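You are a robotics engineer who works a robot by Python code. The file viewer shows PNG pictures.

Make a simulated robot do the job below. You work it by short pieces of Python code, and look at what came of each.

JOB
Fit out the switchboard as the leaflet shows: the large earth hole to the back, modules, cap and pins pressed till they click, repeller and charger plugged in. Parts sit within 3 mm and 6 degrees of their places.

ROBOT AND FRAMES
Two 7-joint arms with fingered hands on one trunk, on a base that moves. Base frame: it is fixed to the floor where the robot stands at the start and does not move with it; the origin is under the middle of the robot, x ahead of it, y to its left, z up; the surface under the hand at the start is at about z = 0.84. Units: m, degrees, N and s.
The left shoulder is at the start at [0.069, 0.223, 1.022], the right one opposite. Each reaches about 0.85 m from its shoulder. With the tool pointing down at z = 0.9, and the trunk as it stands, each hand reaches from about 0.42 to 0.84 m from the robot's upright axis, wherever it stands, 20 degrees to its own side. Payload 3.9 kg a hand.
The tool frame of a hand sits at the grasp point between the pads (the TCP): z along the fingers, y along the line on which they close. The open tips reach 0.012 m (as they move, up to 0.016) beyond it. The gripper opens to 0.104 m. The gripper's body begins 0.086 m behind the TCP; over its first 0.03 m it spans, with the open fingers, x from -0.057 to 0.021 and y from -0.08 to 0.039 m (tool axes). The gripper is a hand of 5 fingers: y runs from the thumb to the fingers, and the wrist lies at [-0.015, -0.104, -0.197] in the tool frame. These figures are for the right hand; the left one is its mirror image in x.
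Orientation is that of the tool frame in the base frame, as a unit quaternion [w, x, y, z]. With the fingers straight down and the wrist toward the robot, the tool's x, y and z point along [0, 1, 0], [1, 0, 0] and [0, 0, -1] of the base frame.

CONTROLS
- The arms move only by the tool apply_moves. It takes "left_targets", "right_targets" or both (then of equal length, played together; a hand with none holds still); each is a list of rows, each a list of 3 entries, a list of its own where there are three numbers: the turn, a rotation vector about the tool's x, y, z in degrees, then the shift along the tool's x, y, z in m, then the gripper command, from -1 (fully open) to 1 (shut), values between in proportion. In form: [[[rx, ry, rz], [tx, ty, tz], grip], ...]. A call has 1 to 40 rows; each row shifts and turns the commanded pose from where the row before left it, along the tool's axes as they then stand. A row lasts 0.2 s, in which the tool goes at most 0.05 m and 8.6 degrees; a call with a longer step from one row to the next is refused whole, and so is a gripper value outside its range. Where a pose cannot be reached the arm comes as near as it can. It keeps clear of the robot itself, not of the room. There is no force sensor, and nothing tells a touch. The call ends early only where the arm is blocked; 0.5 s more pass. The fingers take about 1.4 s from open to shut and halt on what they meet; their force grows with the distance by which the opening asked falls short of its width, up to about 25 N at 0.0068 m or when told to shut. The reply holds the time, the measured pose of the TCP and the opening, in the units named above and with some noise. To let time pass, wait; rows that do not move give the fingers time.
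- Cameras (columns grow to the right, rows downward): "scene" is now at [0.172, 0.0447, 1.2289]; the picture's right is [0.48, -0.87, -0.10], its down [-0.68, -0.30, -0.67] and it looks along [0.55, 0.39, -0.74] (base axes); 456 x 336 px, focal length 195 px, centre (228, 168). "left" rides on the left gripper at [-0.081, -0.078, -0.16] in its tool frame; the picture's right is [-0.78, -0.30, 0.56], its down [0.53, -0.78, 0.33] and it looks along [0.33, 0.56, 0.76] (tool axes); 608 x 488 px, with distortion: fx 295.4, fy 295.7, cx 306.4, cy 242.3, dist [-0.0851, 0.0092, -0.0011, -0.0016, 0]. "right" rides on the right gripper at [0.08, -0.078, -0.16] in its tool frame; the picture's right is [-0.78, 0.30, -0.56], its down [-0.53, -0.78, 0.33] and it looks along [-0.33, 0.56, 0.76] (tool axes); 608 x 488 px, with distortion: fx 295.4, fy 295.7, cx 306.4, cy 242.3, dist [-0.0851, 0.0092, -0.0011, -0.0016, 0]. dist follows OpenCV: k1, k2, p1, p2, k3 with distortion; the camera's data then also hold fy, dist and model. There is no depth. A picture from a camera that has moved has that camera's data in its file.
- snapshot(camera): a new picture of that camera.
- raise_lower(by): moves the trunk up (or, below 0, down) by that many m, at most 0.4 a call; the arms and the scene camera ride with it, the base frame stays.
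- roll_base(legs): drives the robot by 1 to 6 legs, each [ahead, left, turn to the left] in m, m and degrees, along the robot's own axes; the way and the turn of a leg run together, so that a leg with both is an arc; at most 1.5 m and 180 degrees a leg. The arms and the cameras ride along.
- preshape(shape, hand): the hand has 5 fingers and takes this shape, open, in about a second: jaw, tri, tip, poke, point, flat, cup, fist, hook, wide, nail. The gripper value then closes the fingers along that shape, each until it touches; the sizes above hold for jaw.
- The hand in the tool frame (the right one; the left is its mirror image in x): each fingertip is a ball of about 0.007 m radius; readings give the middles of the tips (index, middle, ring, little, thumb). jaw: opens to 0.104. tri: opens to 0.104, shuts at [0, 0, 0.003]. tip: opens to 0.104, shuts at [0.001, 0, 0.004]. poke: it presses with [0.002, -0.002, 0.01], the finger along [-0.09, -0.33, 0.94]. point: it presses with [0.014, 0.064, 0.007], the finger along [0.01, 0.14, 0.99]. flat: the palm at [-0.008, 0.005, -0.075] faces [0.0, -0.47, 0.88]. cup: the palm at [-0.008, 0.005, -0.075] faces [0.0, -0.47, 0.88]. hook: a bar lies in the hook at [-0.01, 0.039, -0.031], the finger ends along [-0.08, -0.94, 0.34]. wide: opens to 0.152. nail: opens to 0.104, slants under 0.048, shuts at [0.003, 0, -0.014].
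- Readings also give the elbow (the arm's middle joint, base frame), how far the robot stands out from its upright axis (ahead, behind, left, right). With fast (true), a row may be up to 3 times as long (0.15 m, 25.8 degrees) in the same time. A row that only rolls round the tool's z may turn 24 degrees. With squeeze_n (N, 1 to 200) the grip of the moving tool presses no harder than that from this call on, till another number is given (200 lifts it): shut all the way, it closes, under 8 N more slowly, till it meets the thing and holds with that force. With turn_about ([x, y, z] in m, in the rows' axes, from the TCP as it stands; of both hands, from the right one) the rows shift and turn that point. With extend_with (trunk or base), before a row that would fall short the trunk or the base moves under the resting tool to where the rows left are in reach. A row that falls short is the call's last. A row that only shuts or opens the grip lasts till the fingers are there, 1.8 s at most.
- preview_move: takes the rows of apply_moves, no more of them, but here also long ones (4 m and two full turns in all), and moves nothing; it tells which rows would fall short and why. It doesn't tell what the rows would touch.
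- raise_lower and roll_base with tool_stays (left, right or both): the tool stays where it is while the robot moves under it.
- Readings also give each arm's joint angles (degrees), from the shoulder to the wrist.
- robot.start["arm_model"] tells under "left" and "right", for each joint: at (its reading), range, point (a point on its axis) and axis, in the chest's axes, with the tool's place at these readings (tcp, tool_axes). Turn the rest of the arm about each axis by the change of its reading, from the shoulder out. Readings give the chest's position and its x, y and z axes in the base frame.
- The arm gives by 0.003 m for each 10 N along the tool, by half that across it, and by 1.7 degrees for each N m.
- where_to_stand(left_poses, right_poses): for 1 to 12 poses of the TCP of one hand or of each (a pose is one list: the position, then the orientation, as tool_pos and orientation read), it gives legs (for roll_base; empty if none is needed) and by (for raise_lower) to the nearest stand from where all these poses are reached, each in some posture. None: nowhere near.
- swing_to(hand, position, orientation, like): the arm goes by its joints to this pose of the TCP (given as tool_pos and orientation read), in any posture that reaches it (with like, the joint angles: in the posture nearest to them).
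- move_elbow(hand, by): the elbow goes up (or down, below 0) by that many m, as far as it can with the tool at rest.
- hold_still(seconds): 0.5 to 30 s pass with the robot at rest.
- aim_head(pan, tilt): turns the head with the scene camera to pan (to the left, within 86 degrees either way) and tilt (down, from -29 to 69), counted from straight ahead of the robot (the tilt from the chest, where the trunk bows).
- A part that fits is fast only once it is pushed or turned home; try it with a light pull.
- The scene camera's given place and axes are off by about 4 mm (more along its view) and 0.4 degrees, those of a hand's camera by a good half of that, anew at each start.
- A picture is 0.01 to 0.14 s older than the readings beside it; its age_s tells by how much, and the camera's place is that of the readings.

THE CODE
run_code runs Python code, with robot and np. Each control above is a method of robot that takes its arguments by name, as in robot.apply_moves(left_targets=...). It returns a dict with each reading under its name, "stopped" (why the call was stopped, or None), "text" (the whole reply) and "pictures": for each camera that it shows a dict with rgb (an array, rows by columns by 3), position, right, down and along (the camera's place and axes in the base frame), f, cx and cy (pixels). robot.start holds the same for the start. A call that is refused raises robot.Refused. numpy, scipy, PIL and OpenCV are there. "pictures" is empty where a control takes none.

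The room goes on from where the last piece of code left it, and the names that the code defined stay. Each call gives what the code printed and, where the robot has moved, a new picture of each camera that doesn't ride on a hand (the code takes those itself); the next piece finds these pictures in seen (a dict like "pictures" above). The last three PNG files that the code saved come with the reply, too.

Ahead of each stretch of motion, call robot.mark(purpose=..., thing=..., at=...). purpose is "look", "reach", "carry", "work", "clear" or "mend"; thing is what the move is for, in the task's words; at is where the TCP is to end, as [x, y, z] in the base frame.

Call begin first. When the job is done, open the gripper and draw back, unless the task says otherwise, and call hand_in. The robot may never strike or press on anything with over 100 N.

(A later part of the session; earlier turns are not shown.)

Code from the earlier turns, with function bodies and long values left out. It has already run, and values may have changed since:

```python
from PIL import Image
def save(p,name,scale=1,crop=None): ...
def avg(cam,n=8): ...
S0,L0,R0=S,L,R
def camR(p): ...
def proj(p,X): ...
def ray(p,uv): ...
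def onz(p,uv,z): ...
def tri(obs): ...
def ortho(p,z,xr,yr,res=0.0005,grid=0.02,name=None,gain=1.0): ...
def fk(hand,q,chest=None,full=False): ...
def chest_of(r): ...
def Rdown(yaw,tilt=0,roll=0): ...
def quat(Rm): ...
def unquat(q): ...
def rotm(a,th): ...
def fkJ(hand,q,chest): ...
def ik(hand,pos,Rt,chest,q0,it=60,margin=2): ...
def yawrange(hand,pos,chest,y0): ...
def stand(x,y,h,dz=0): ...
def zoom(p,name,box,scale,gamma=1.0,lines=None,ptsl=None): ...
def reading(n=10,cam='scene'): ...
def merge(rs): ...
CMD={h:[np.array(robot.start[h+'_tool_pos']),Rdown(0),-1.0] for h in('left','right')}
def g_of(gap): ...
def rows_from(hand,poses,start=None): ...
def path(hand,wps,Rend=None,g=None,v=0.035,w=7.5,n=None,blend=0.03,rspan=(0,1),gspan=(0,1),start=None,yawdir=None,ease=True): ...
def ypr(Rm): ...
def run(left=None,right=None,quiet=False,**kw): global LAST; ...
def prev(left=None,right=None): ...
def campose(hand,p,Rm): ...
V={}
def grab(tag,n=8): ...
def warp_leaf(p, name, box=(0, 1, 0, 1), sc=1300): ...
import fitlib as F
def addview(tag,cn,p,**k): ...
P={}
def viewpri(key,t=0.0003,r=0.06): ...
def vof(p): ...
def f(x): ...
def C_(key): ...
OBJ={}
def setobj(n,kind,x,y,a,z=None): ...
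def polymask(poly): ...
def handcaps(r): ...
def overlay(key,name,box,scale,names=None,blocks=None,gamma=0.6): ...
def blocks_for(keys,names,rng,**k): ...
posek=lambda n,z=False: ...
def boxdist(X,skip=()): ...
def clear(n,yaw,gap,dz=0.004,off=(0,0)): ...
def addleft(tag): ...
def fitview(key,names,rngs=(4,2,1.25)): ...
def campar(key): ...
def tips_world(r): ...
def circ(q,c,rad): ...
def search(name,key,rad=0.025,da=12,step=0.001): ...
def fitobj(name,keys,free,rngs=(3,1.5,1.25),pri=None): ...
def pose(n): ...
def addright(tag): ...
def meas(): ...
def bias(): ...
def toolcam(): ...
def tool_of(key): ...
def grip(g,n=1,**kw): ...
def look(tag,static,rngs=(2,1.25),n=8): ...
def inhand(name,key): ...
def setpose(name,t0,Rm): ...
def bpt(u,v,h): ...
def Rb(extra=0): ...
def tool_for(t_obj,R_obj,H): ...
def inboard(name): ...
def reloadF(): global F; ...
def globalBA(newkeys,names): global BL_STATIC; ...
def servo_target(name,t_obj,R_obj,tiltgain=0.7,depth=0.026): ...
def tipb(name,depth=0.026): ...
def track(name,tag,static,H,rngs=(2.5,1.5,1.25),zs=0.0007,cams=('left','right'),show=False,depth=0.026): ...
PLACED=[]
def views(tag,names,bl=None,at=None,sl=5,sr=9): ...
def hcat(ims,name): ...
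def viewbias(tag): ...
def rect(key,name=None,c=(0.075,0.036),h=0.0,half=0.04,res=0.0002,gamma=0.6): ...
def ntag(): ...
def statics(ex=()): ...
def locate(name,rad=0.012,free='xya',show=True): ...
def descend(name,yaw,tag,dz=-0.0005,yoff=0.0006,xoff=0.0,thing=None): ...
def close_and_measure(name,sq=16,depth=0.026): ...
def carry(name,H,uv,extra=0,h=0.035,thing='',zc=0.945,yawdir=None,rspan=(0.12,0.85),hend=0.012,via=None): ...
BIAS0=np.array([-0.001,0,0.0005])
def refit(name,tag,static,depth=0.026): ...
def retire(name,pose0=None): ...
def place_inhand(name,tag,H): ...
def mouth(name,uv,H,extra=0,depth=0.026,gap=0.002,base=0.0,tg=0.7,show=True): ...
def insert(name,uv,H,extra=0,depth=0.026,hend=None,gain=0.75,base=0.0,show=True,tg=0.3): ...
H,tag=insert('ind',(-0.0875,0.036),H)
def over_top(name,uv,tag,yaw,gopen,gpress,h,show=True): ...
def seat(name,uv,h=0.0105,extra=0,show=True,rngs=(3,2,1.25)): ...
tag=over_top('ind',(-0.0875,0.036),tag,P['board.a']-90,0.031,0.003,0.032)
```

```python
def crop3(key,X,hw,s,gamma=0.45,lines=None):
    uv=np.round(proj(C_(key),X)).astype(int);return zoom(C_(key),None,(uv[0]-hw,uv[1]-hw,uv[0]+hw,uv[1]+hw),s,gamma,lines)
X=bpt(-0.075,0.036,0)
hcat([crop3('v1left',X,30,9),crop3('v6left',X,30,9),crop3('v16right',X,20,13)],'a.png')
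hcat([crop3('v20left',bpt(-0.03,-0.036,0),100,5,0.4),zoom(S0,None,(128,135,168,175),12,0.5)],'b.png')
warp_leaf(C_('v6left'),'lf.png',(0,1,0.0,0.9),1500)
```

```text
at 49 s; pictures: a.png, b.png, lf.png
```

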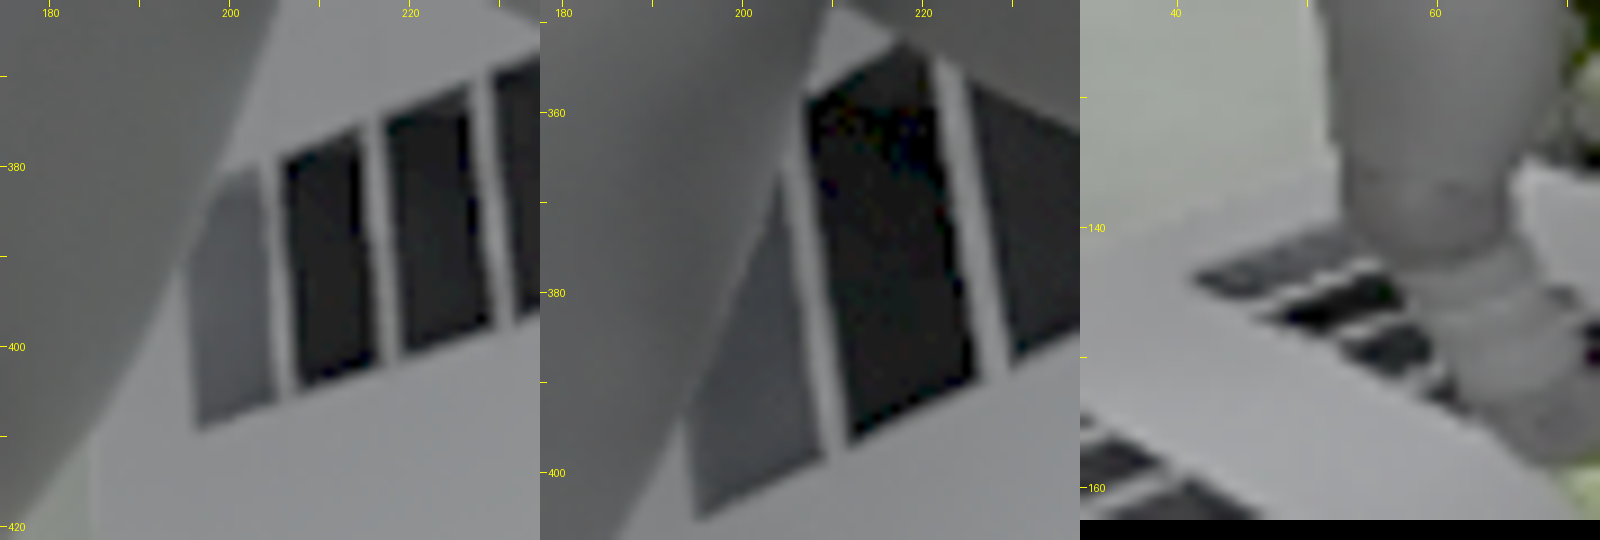

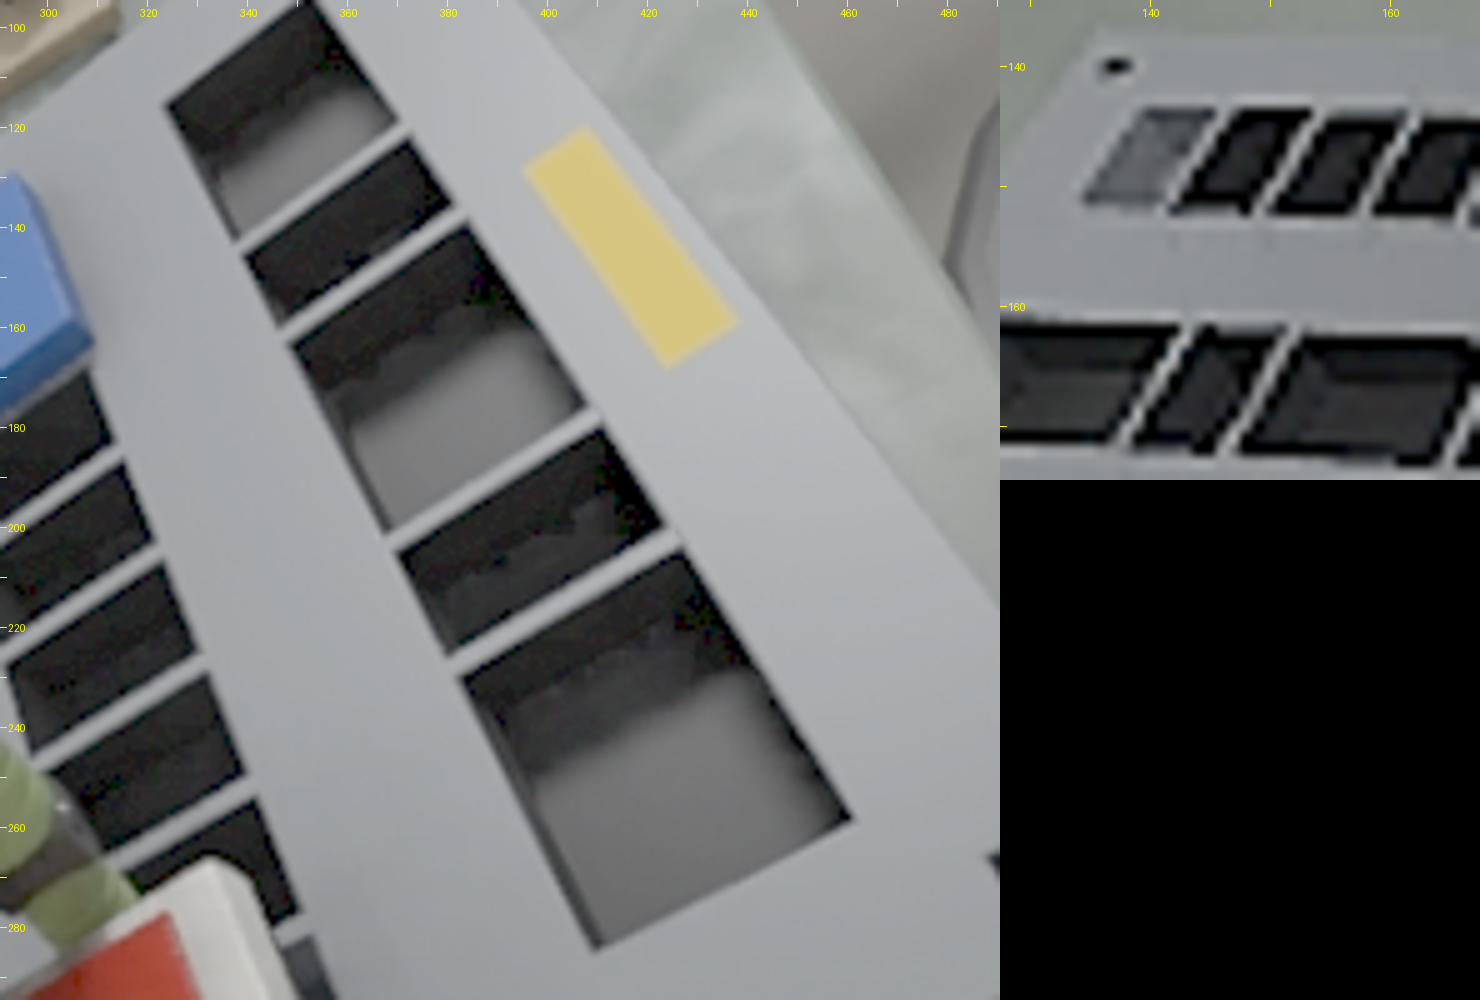

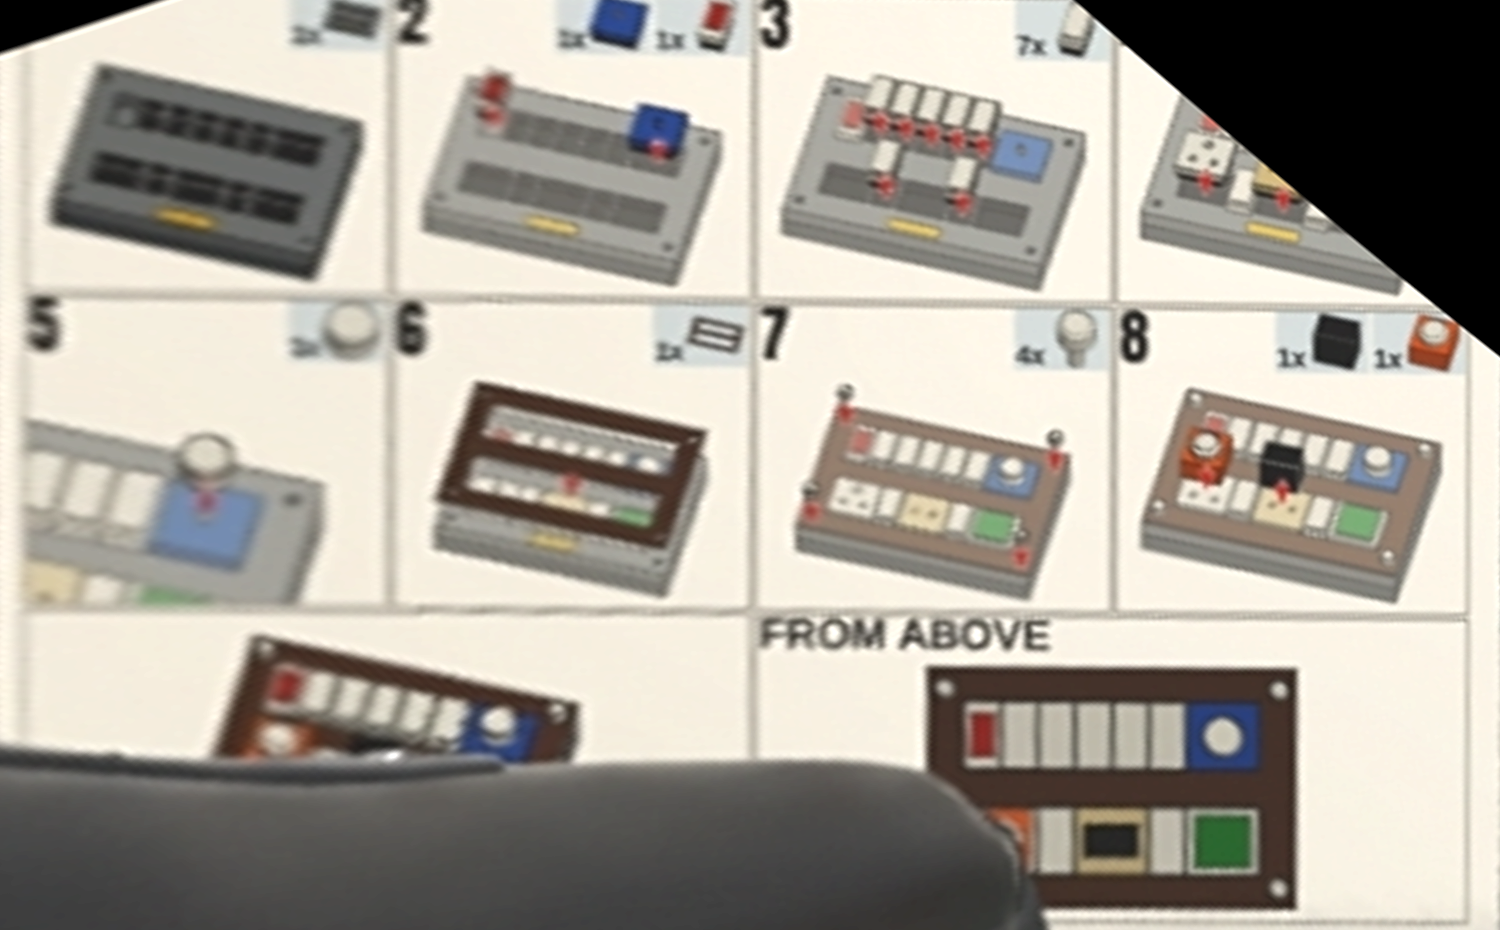

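```python
p,Rt,g=CMD['left'];vv=Rb()[:,1]
r=run([(p-[0,0,dz]+vv*dv,Rt,g) for dz,dv in((0.002,0),(0.004,0.0004),(0.006,0.0008),(0.008,0.001),(0.008,0.001))]);print(r['left_fingertips'])
tag=seat('ind',(-0.0875,0.036),h=0.015)
```

```text
left t 50.6 pos [0.4003, 0.4982, 0.9073] err mm [-0.7 -0.   4.4] ypr [-69.96  -0.04   0.23] gap 0.0049 q [102.6, 90.0, -76.1, 84.2, 124.2, -93.3, -70.2]
[[-0.0005, 0.0096, 0.0039], [0.0085, -0.0033, -0.0472], [0.026, -0.0065, -0.0546], [0.0367, -0.009, -0.0621], [-0.0001, -0.0107, 0.003]]
v24 tool by view [0.4002 0.499  0.9073] [-69.94  -0.06   0.23] minus reading mm [-0.1  0.8 -0. ]
  seat ind [-88.33  35.92  16.23] [ 0.56 -0.    0.  ] ({'x': 0.22, 'y': 0.2, 'z': 0.4, 'a': 0.82}, 90, 0.2) TCP over board 27.9
at 51 s; pictures: scene, v_v24.png
```

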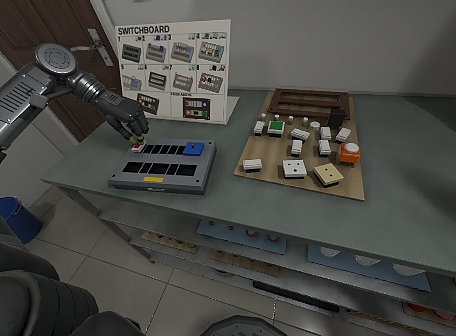

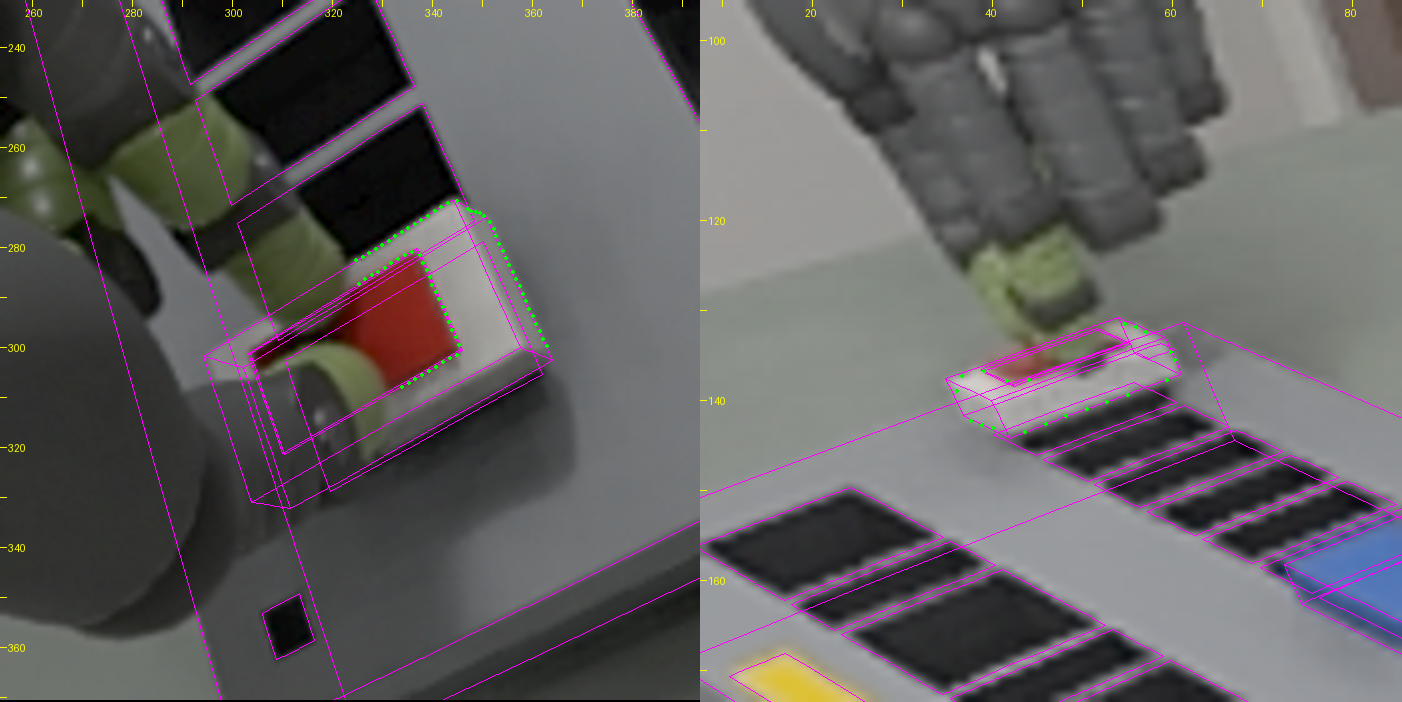

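```python
def prect(u,v,w,d,h):return np.array([bpt(u+a*w/2,v+b*d/2,h) for a,b in((-1,-1),(1,-1),(1,1),(-1,1),(-1,-1))])
def enh(q,X,hw,s,lo,hi,lines=None):
    q=dict(q);q['rgb']=np.clip((q['rgb'].astype(float)-lo)/(hi-lo)*255,0,255).astype(np.uint8);uv=np.round(proj(q,X)).astype(int)
    return zoom(q,None,(uv[0]-hw,uv[1]-hw,uv[0]+hw,uv[1]+hw),s,1.0,lines)
X=bpt(-0.08,0.036,0);ls=[(prect(-0.0875,0.036,0.0216,0.0368,h),c) for h,c in((-0.008,(255,0,0)),(-0.016,(0,255,0)))]
hcat([enh(C_('v1left'),X,22,11,20,70),enh(C_('v1left'),X,22,11,20,70,ls),enh(C_('v6left'),X,30,8,5,50,ls)],'a.png')
X2=bpt(-0.0875,0.022,0)
hcat([enh(C_('v20left'),X2,22,11,5,50),enh(C_('v20left'),X2,22,11,5,50,ls),enh(S0,X,11,22,10,100)],'b.png')
warp_leaf(C_('v6left'),'lf1.png',(0.0,0.76,0.58,0.88),1500);warp_leaf(C_('v6left'),'lf2.png',(0.1,0.45,0.1,0.3),700);warp_leaf(C_('v6left'),'lf3.png',(0.5,1,0.28,0.58),800)
a,b,c=[Image.open('lf%d.png'%i) for i in(1,2,3)];im=Image.new('RGB',(1500,a.height+max(b.height,c.height)));im.paste(a,(0,0));im.paste(b,(0,a.height));im.paste(c,(700,a.height));im.save('lf.png')
hcat([enh(C_('v1left'),X,22,11,20,70),enh(C_('v1left'),X,22,11,20,70,ls),enh(C_('v6left'),X,30,8,5,50,ls)],'a.png')
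hcat([enh(C_('v20left'),X2,22,11,5,50),enh(C_('v20left'),X2,22,11,5,50,ls),enh(S0,X,11,22,10,100)],'b.png')
```

```text
at 51 s; pictures: lf.png, a.png, b.png
```

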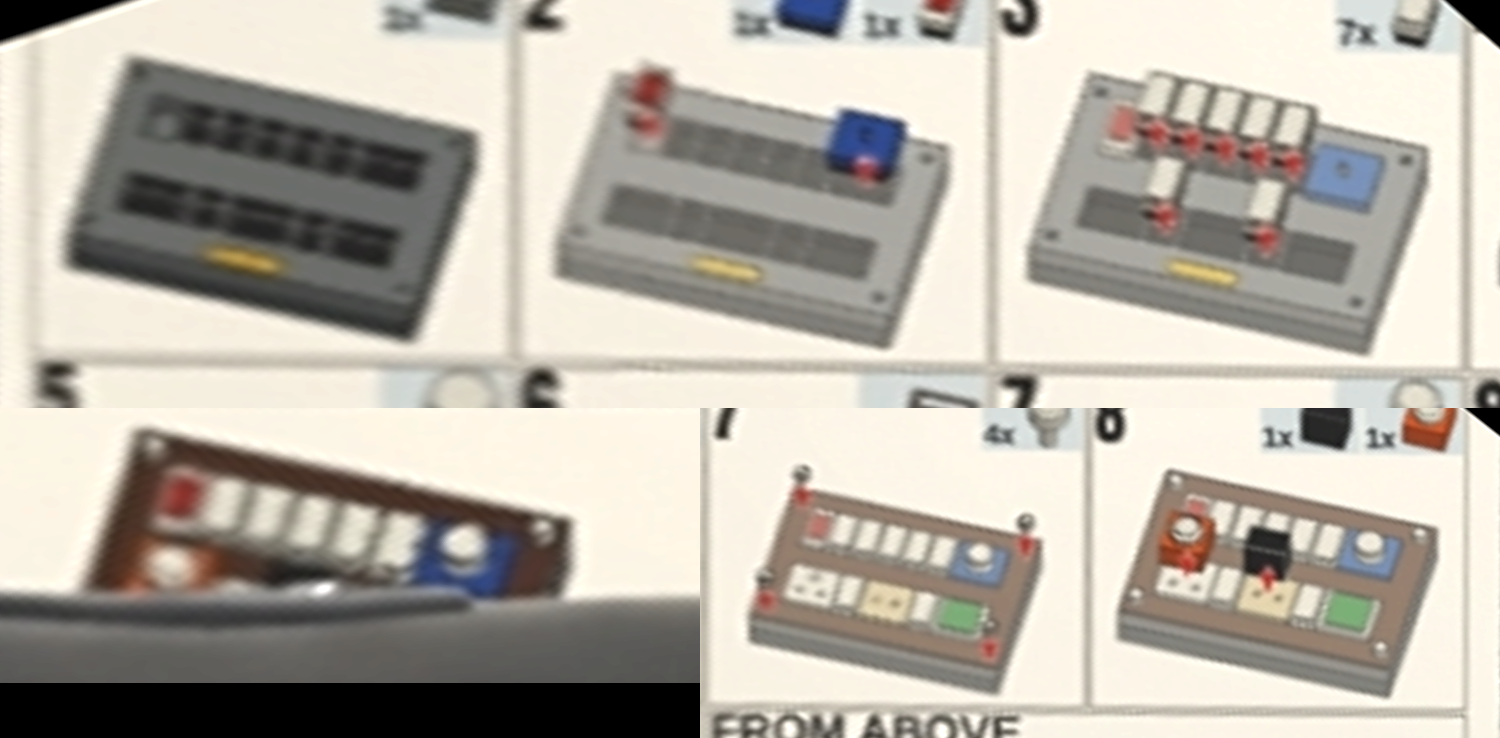

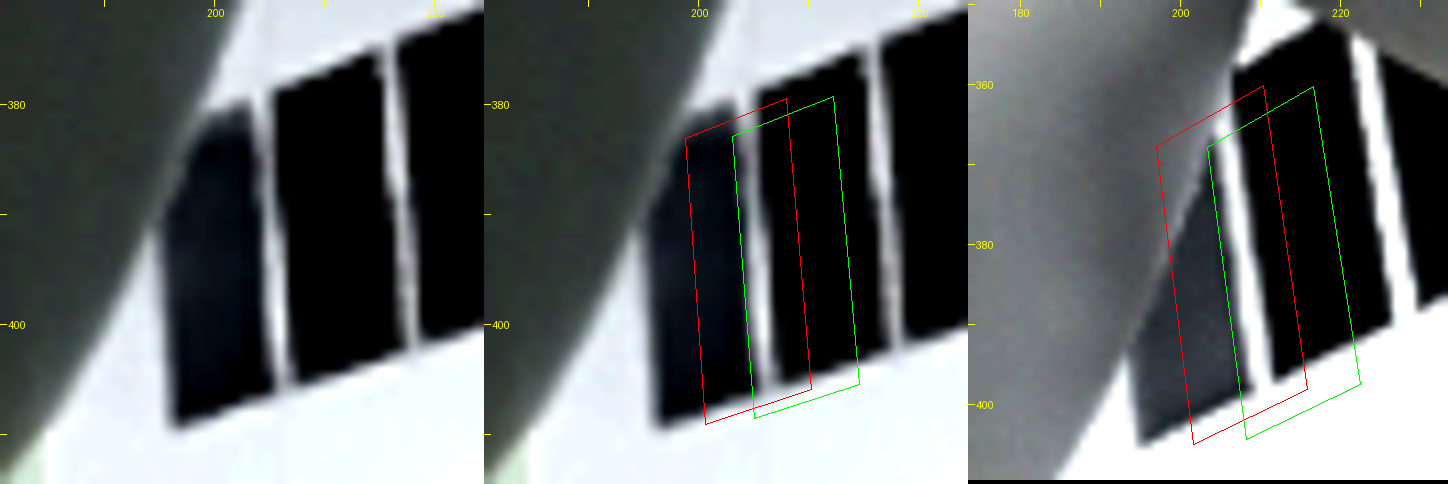

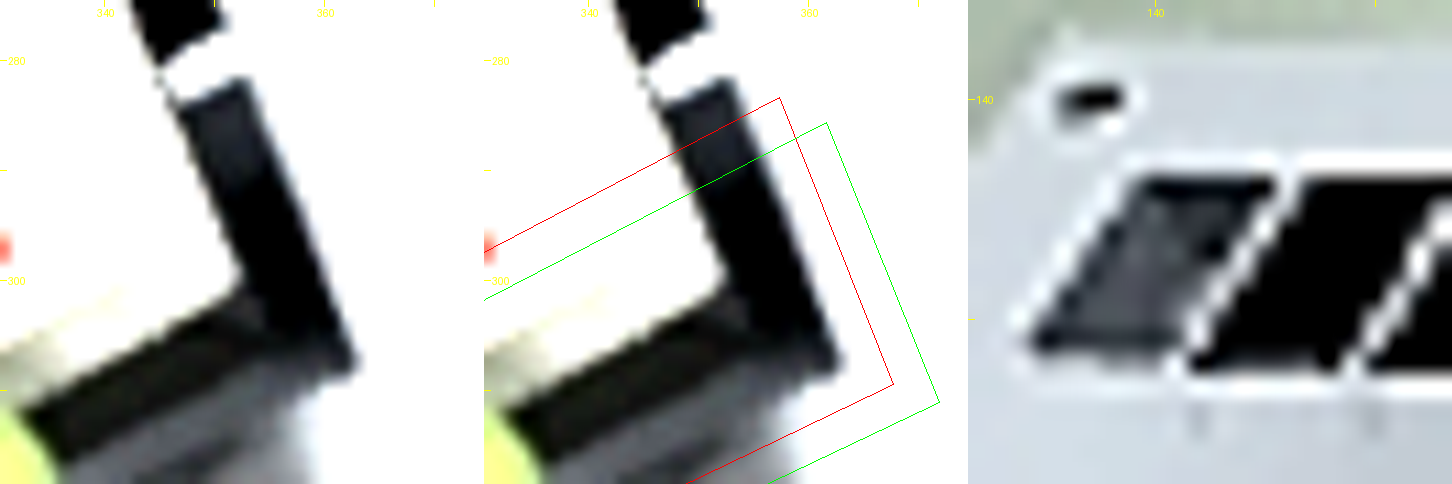

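```python
p,Rt,g=CMD['left']
r=run([(p-[0,0,dz],Rt,1.0) for dz in(0.002,0.004,0.006,0.006)]);print(r['left_fingertips'])
tag=seat('ind',(-0.0875,0.036),h=meas()[0][2]-P['board.z']-0.0115)
```

```text
left t 51.6 pos [0.3998, 0.4964, 0.9057] err mm [-1.2 -1.8  8.8] ypr [-70.08  -0.12   0.68] gap 0.0058 q [102.2, 90.3, -76.2, 84.5, 124.4, -92.6, -70.7]
[[-0.0003, 0.0086, 0.0032], [0.0082, -0.0027, -0.0515], [0.0252, -0.0062, -0.0587], [0.036, -0.0081, -0.0646], [0.0003, -0.0108, 0.0023]]
v25 tool by view [0.3998 0.4978 0.9056] [-69.93  -0.19   0.51] minus reading mm [ 0.   1.4 -0.1]
  seat ind [-88.22  35.24  14.54] [ 0.25 -0.    0.  ] ({'x': 0.32, 'y': 0.25, 'z': 0.62, 'a': 0.81}, 83, 0.21) TCP over board 26.2
at 52 s; pictures: scene, v_v25.png
```

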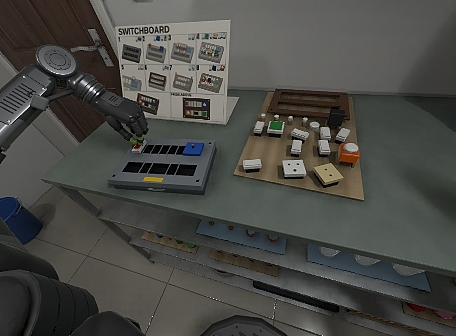

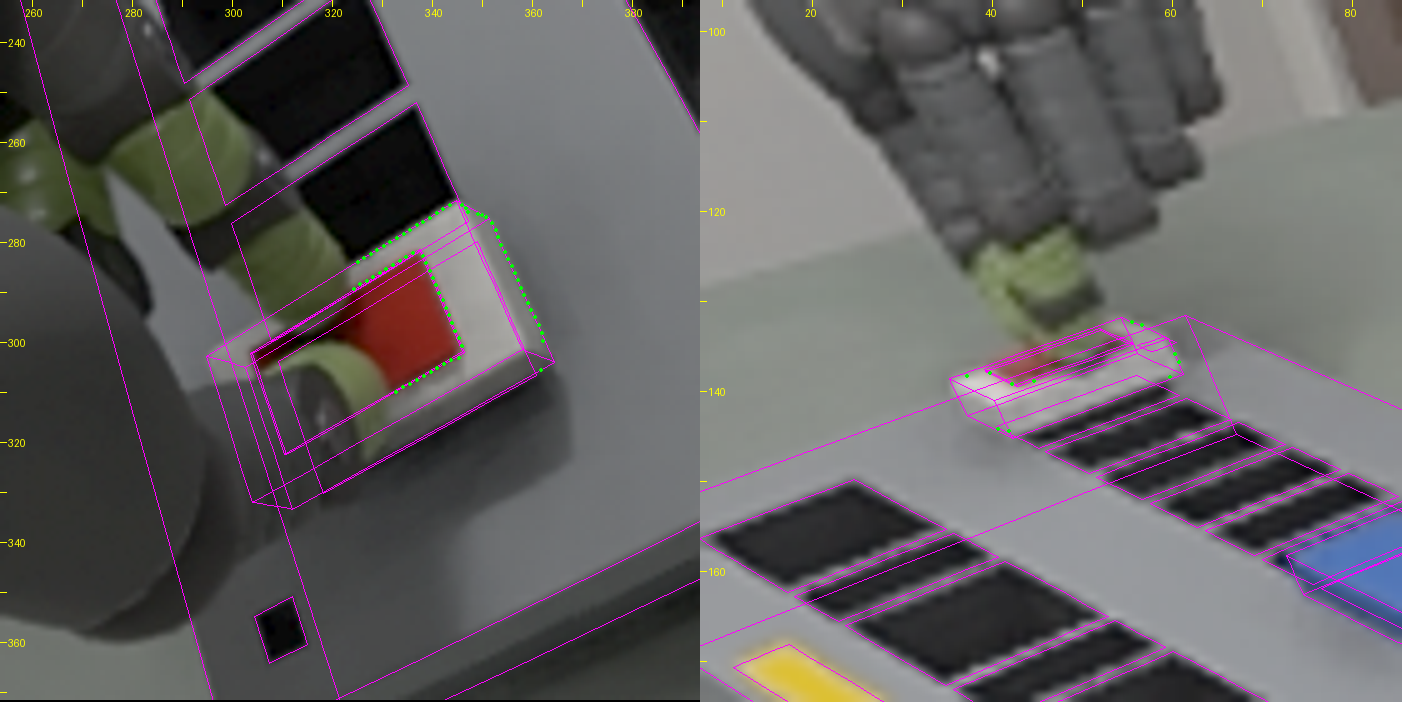

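```python
p=robot.snapshot(camera='left')['pictures']['left'];print(p['position'],V[tag]['left']['position'])
tag=seat('ind',(-0.0875,0.036),h=0.014)
OBJ['ind']='ind'
for t,h in(('v23',0.0176),('v24',0.0163),('v25',0.0145),(tag,0.0145)):
    setpose('ind',bpt(-0.088,0.0355,h),Rb());o=fitobj('ind',[t+'left',t+'right'],['x','y','z','a','ru','rv'],(2,1.25));print(t,np.round(inboard('ind')[0]*1e3,2),inboard('ind')[1],tipb('ind'),o[1:])
hcat([crop3(t+'right',bpt(-0.0875,0.036,0.01),22,10,0.7) for t in('v23','v24',tag)],'a.png')
hcat([crop3(t+'left',bpt(-0.0875,0.036,0.01),48,5,0.6) for t in('v23','v24',tag)],'b.png')
```

```text
[0.297  0.5421 1.064 ] [0.297  0.5421 1.064 ]
v26 tool by view [0.3998 0.4978 0.9056] [-69.93  -0.19   0.51] minus reading mm [ 0.   1.4 -0.1]
  seat ind [-88.22  35.22  14.56] [ 0.23 -0.    0.  ] ({'x': 0.32, 'y': 0.25, 'z': 0.62, 'a': 0.81}, 83, 0.21) TCP over board 26.2
v23 [-87.63  34.97  17.9 ] [0.31 1.29 1.2 ] [-88.17  35.55  -8.09] ({'x': 0.18, 'y': 0.13, 'z': 0.36, 'a': 0.49, 'ru': 0.86, 'rv': 0.97}, 137, 0.28)
v24 [-88.28  35.98  15.99] [ 0.01 -1.18 -0.81] [-87.91  35.44 -10.  ] ({'x': 0.2, 'y': 0.16, 'z': 0.4, 'a': 0.71, 'ru': 0.96, 'rv': 1.11}, 113, 0.16)
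v25 [-88.17  35.26  14.51] [ 0.04  0.45 -0.97] [-87.72  35.46 -11.48] ({'x': 0.24, 'y': 0.21, 'z': 0.45, 'a': 0.92, 'ru': 1.03, 'rv': 1.4}, 91, 0.18)
v26 [-88.16  35.25  14.51] [ 0.01  0.41 -0.95] [-87.73  35.44 -11.49] ({'x': 0.24, 'y': 0.21, 'z': 0.45, 'a': 0.92, 'ru': 1.03, 'rv': 1.4}, 91, 0.19)
at 52 s; pictures: v_v26.png, a.png, b.png
```

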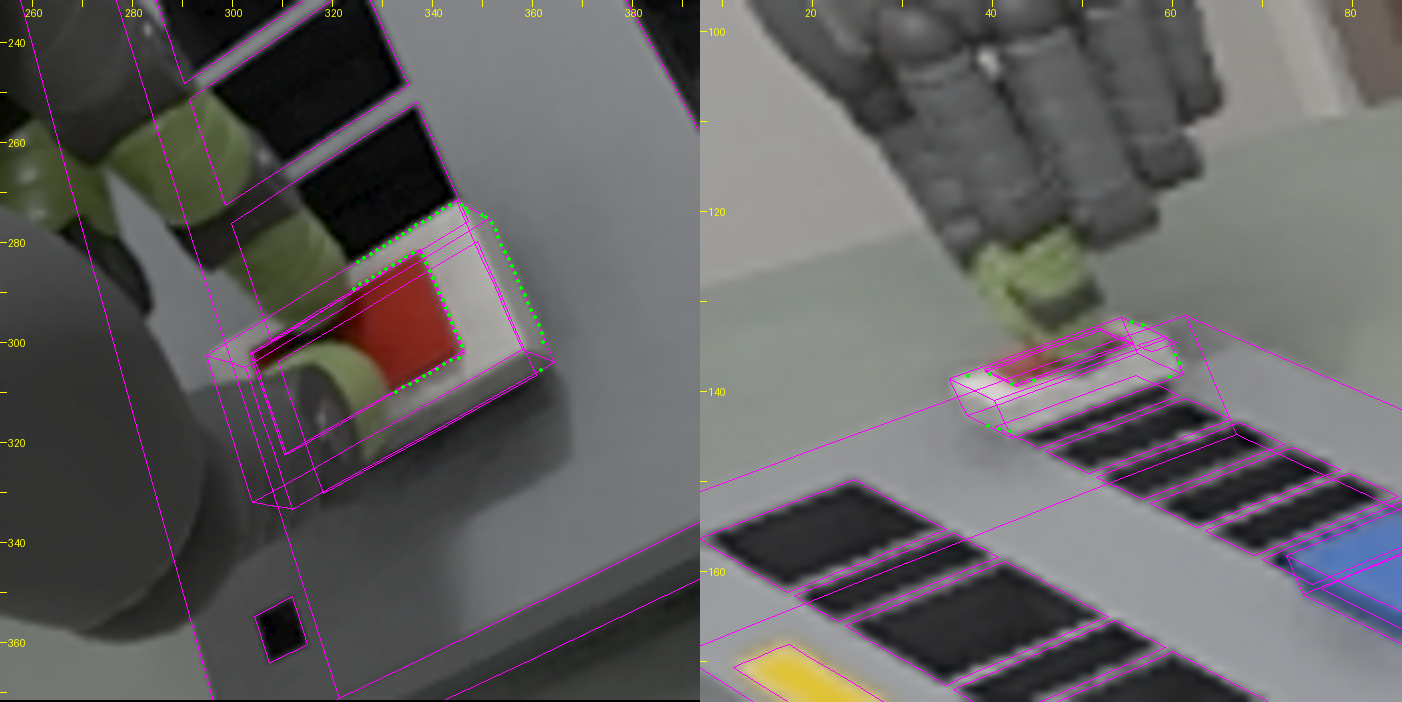

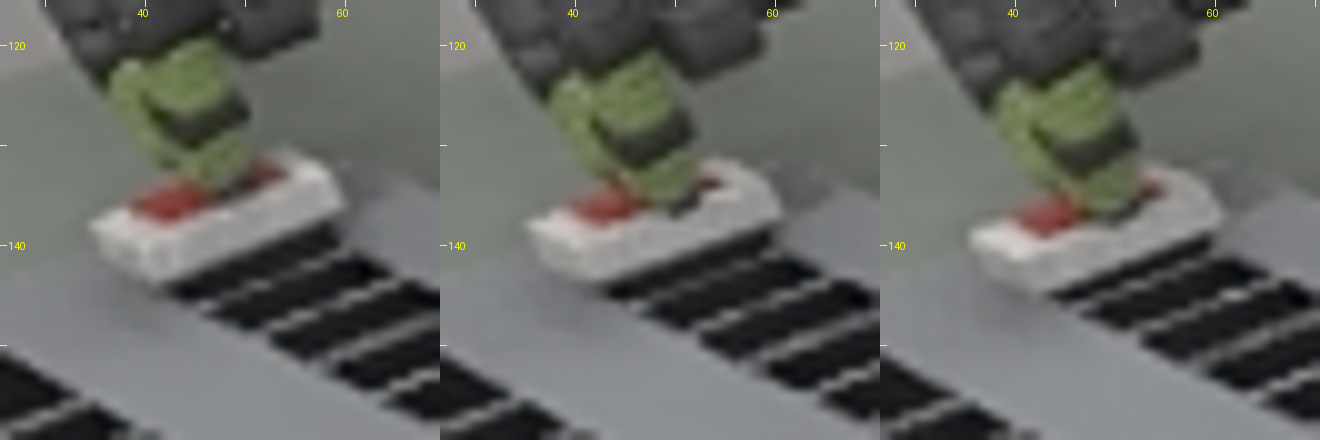

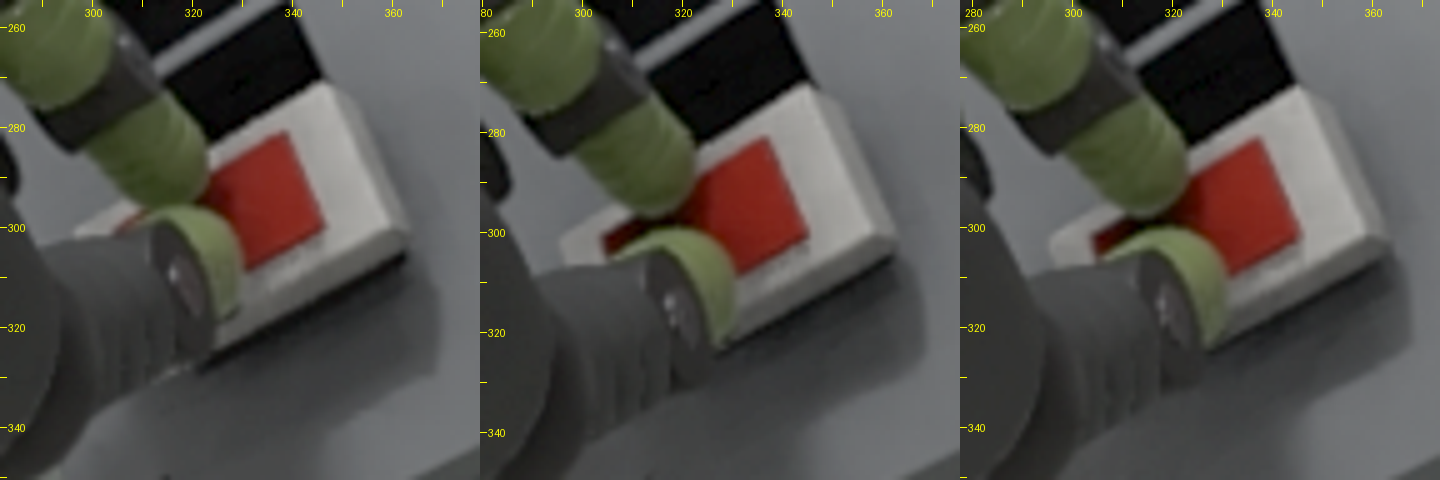

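```python
p,Rt,g=CMD['left']
r=run([(p+[0,0,dz],Rt,1.0) for dz in(0.005,0.010,0.013,0.013)]);print(r['left_fingertips'])
tag=seat('ind',(-0.0875,0.036),h=0.016)
```

```text
left t 52.9 pos [0.3995, 0.4976, 0.9117] err mm [-1.5 -0.6  1.8] ypr [-70.08  -0.02   0.11] gap 0.0002 q [102.7, 89.7, -75.2, 84.2, 124.1, -94.0, -69.4]
[[-0.0022, 0.0046, 0.0038], [0.0083, -0.0027, -0.0472], [0.0252, -0.0074, -0.0545], [0.0363, -0.0093, -0.0622], [0.0002, -0.0086, 0.003]]
v27 tool by view [0.4002 0.4982 0.9122] [-69.93  -0.     0.02] minus reading mm [0.7 0.6 0.5]
  seat ind [-88.03  37.9   14.24] [-0.13 -0.    0.  ] ({'x': 0.27, 'y': 0.19, 'z': 0.56, 'a': 0.57}, 68, 0.4) TCP over board 32.8
at 53 s; pictures: scene, v_v27.png
```

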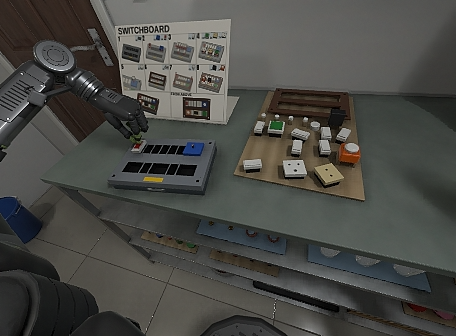

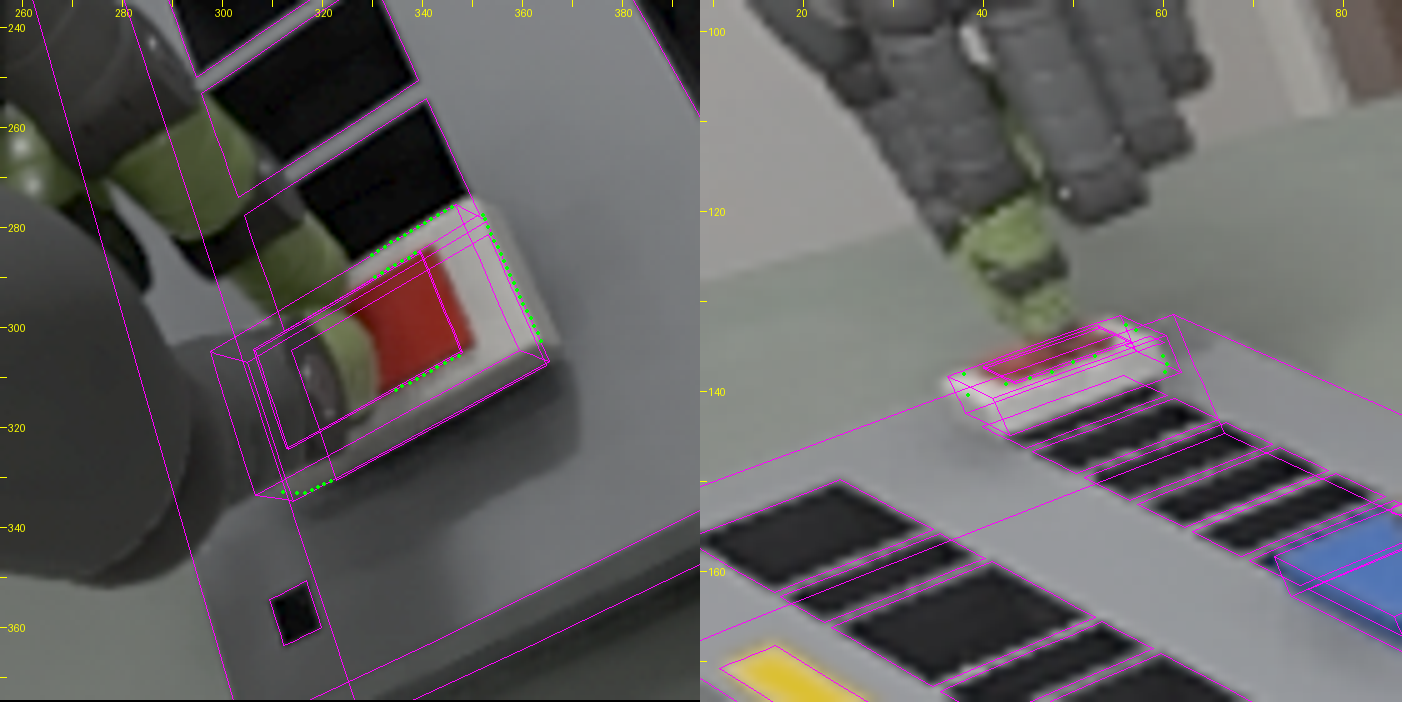

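```python
setpose('ind',bpt(-0.088,0.0353,0.0145),Rb());o=fitobj('ind',[tag+'left',tag+'right'],['x','y','z','a'],(1.5,1.25));print(np.round(inboard('ind')[0]*1e3,2),o[1:])
p,Rt,g=CMD['left'];p=p+Rt[:,1]*0.0012+Rt[:,0]*0.0004
r=run([(p-[0,0,dz],Rt,1.0) for dz in(0.004,0.008,0.012,0.015,0.017,0.019,0.019,0.019)]);print(r['left_fingertips'])
def seat(name,uv,h=0.0105,extra=0,show=True,rngs=(2,1.25)):
    tag=ntag();look(tag,['board']+[n for n in PLACED if n!=name],(3,1.5,1.25))
    if not OBJ[name].endswith('_s'):OBJ[name]+='_s'
    best=None
    for dh in(0,-0.002,0.002,0.005):
        if h+dh<0.008:continue
        setpose(name,bpt(uv[0],uv[1],h+dh),Rb(extra))
        try:o=fitobj(name,[tag+'left',tag+'right'],['x','y','z','a'],rngs)
        except Exception:continue
        sc=sum((np.abs(b['r'])<0.3).sum() for b in o[0])
        if best is None or sc>best[0]:best=(sc,o,F.frame(P,name,OBJ[name]))
    o=best[1];setpose(name,*best[2]);t,a,_=inboard(name);print('  seat',name,np.round(t*1e3,2),a,o[1:],'TCP over board',round((tool_of(tag+'left')[0][2]-P['board.z'])*1e3,1))
    if show:views(tag,['board']+list(set(PLACED+[name])),o[0],name)
    return tag
tag=seat('ind',(-0.0878,0.0355),h=meas()[0][2]-P['board.z']-0.0115)
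```

```text
[-88.18  35.35  14.47] ({'x': 0.24, 'y': 0.16, 'z': 0.5, 'a': 0.51}, 97, 0.2)
left t 55.1 pos [0.3995, 0.4958, 0.9029] err mm [-2.2 -1.4 12. ] ypr [-69.96   0.11   0.72] gap 0.0002 q [101.3, 90.4, -75.6, 84.9, 124.2, -92.1, -70.5]
[[-0.0017, 0.004, 0.0038], [0.009, -0.0026, -0.053], [0.0252, -0.0063, -0.0608], [0.0361, -0.0082, -0.0657], [0.0033, -0.0057, 0.0031]]
v28 tool by view [0.3988 0.497  0.9046] [-69.82   0.08   0.64] minus reading mm [-0.7  1.2  1.7]
  seat ind [-87.78  35.75  10.1 ] [ 0.08 -0.    0.  ] ({'x': 0.28, 'y': 0.14, 'z': 0.53, 'a': 0.38}, 124, 0.26) TCP over board 25.2
at 56 s; pictures: scene, v_v28.png
```

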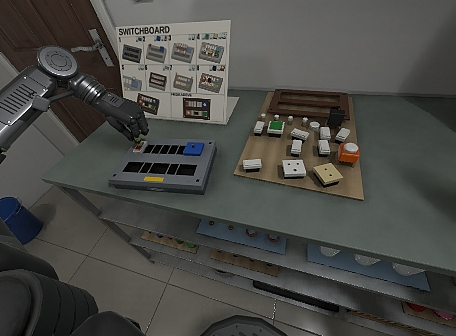

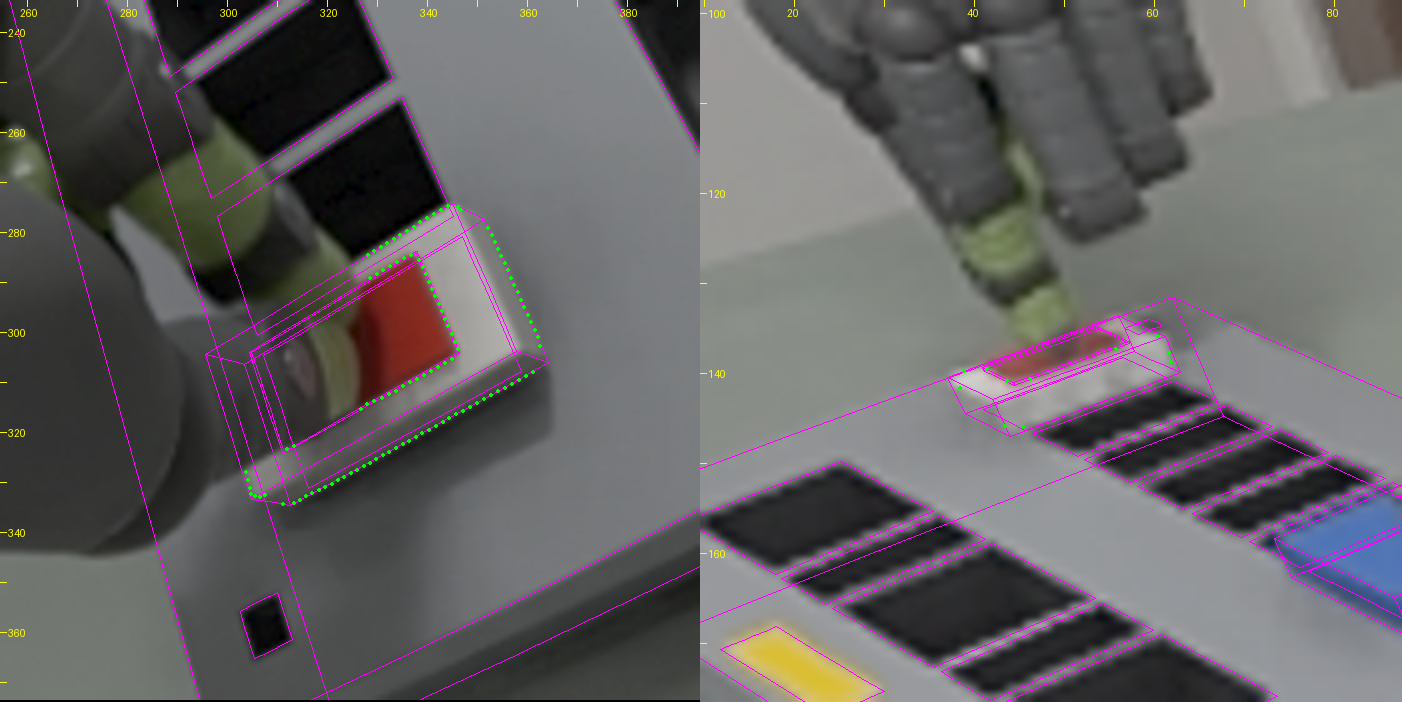

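```python
def pull_check(name,uv,yaw,gopen,htop=0.0098,clearh=0.0155,low=0.0128,extra=0,show=True,sq=3,b=None):
    b=BIAS0 if b is None else b
    p,Rt,g=CMD['left'];Rn=Rdown(yaw);c=bpt(uv[0],uv[1],0)+Rn[:,1]*0.0006-b;hov=c+[0,0,htop+clearh];lo=c+[0,0,low];mid=np.r_[p[:2],(p[2]+hov[2])/2]
    pl=[(mid,Rt,g),(hov,Rn,g),(hov,Rn,g_of(gopen)),((hov+lo)/2,Rn,g_of(gopen)),(lo,Rn,g_of(gopen)),(lo,Rn,1.0),(lo+[0,0,0.0025],Rn,1.0),(lo+[0,0,0.005],Rn,1.0),(lo+[0,0,0.005],Rn,1.0)]
    r=run(pl,squeeze_n=sq);print('  tips',r['left_fingertips'][0],r['left_fingertips'][4])
    return seat(name,uv,h=htop,extra=extra,show=show)
tag=pull_check('ind',(-0.0875,0.036),P['board.a']-90,0.031,b=np.array([-0.001,0.0005,0.0005]))
```

```text
left t 59.6 pos [0.3985, 0.4961, 0.8999] err mm [-1.2 -1.8  3.2] ypr [-69.85  -0.02   0.11] gap 0.0178 q [100.5, 90.5, -75.3, 85.0, 124.4, -92.2, -70.7]
  tips [-0.0011, 0.0113, 0.0037] [0.0001, -0.013, 0.0014]
v29 tool by view [0.3987 0.4983 0.9   ] [-69.9    0.01   0.12] minus reading mm [0.2 2.2 0.1]
  seat ind [-87.5   35.65  10.24] [-0.15 -0.    0.  ] ({'x': 0.32, 'y': 0.24, 'z': 0.63, 'a': 0.81}, 93, 0.22) TCP over board 20.6
at 60 s; pictures: scene, v_v29.png
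```

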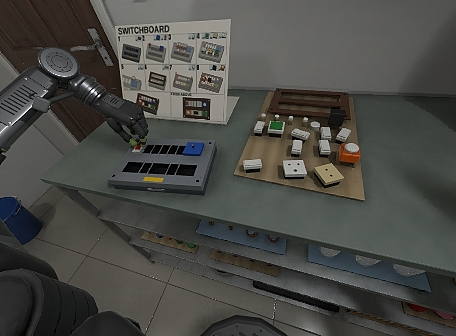

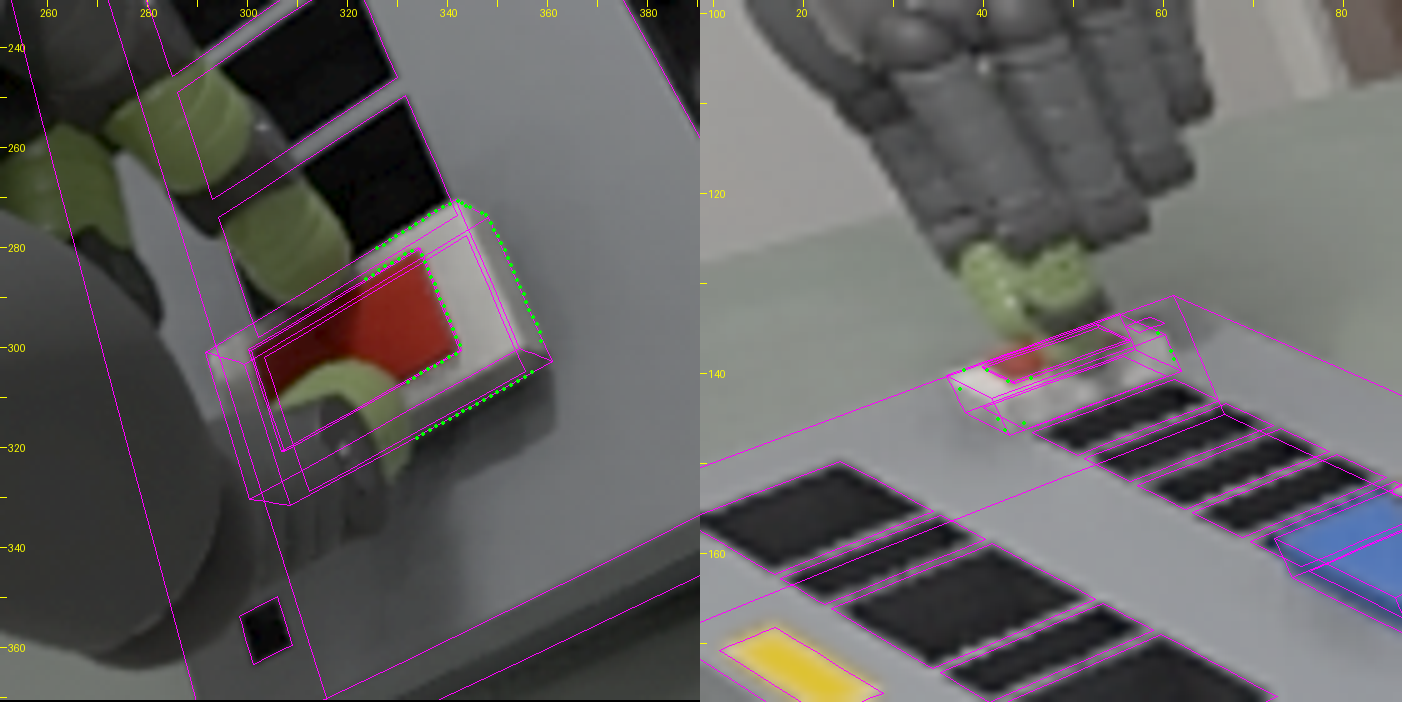

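```python
PLACED.append('ind')
def reach(name,yaw,gap,thing,zc=0.95,hh=0.038,gopen=None,yawdir=None,rspan=(0.1,0.88),via=None,sq=18):
    c=F.frame(P,name,OBJ[name])[0];Rg=Rdown(yaw);p0,R0_,g0=CMD['left']
    robot.mark(purpose='reach',thing=thing,at=c.tolist())
    s=[p0,R0_,g0];pl=[]
    if gopen is not None:s=[p0+[0,0,0.004],R0_,g_of(gopen)];pl=[tuple(s)]
    pl+=path('left',[[p0[0],p0[1],zc]]+(via or [])+[[c[0],c[1],max(zc,c[2]+hh+0.025)],c+[0,0,hh]],Rg,g=g_of(gap),rspan=rspan,gspan=(0.15,0.6),start=s,blend=0.04,v=0.04,yawdir=yawdir)
    return run(pl+[pl[-1]],squeeze_n=sq)
r=reach('A',P['A.a'],0.054,'switch module',gopen=0.034);tag=locate('A');print(clear('A',P['A.a'],0.054))
hcat([crop3(tag+'left',F.frame(P,'A','sw')[0],50,7,0.7),crop3('v6left',F.frame(P,'G','sw')[0],40,9,0.7)],'a.png')
```

```text
left t 63.4 pos [0.4767, 0.1816, 0.9112] err mm [-2.  -2.  -0.2] ypr [-59.98  -0.17   0.19] gap 0.0525 q [105.3, 61.5, -78.4, 113.1, 102.2, -66.0, -7.9]
v30 tool by view [0.4764 0.1819 0.9115] [-59.88  -0.13   0.07] minus reading mm [-0.3  0.3  0.3]
  A [  0.4786   0.1836   0.8734 -59.4821   0.       0.    ] moved [-0.1  0.   0.3] ({'x': 0.08, 'y': 0.09, 'a': 0.32}, 167, 0.25) tips in part [[3.8, 34.7, 34.9], [2.1, -35.2, 33.7]]
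[(np.float64(34.7), 's3'), (np.float64(70.9), 'board')]
at 63 s; pictures: scene, v_v30.png, a.png
```

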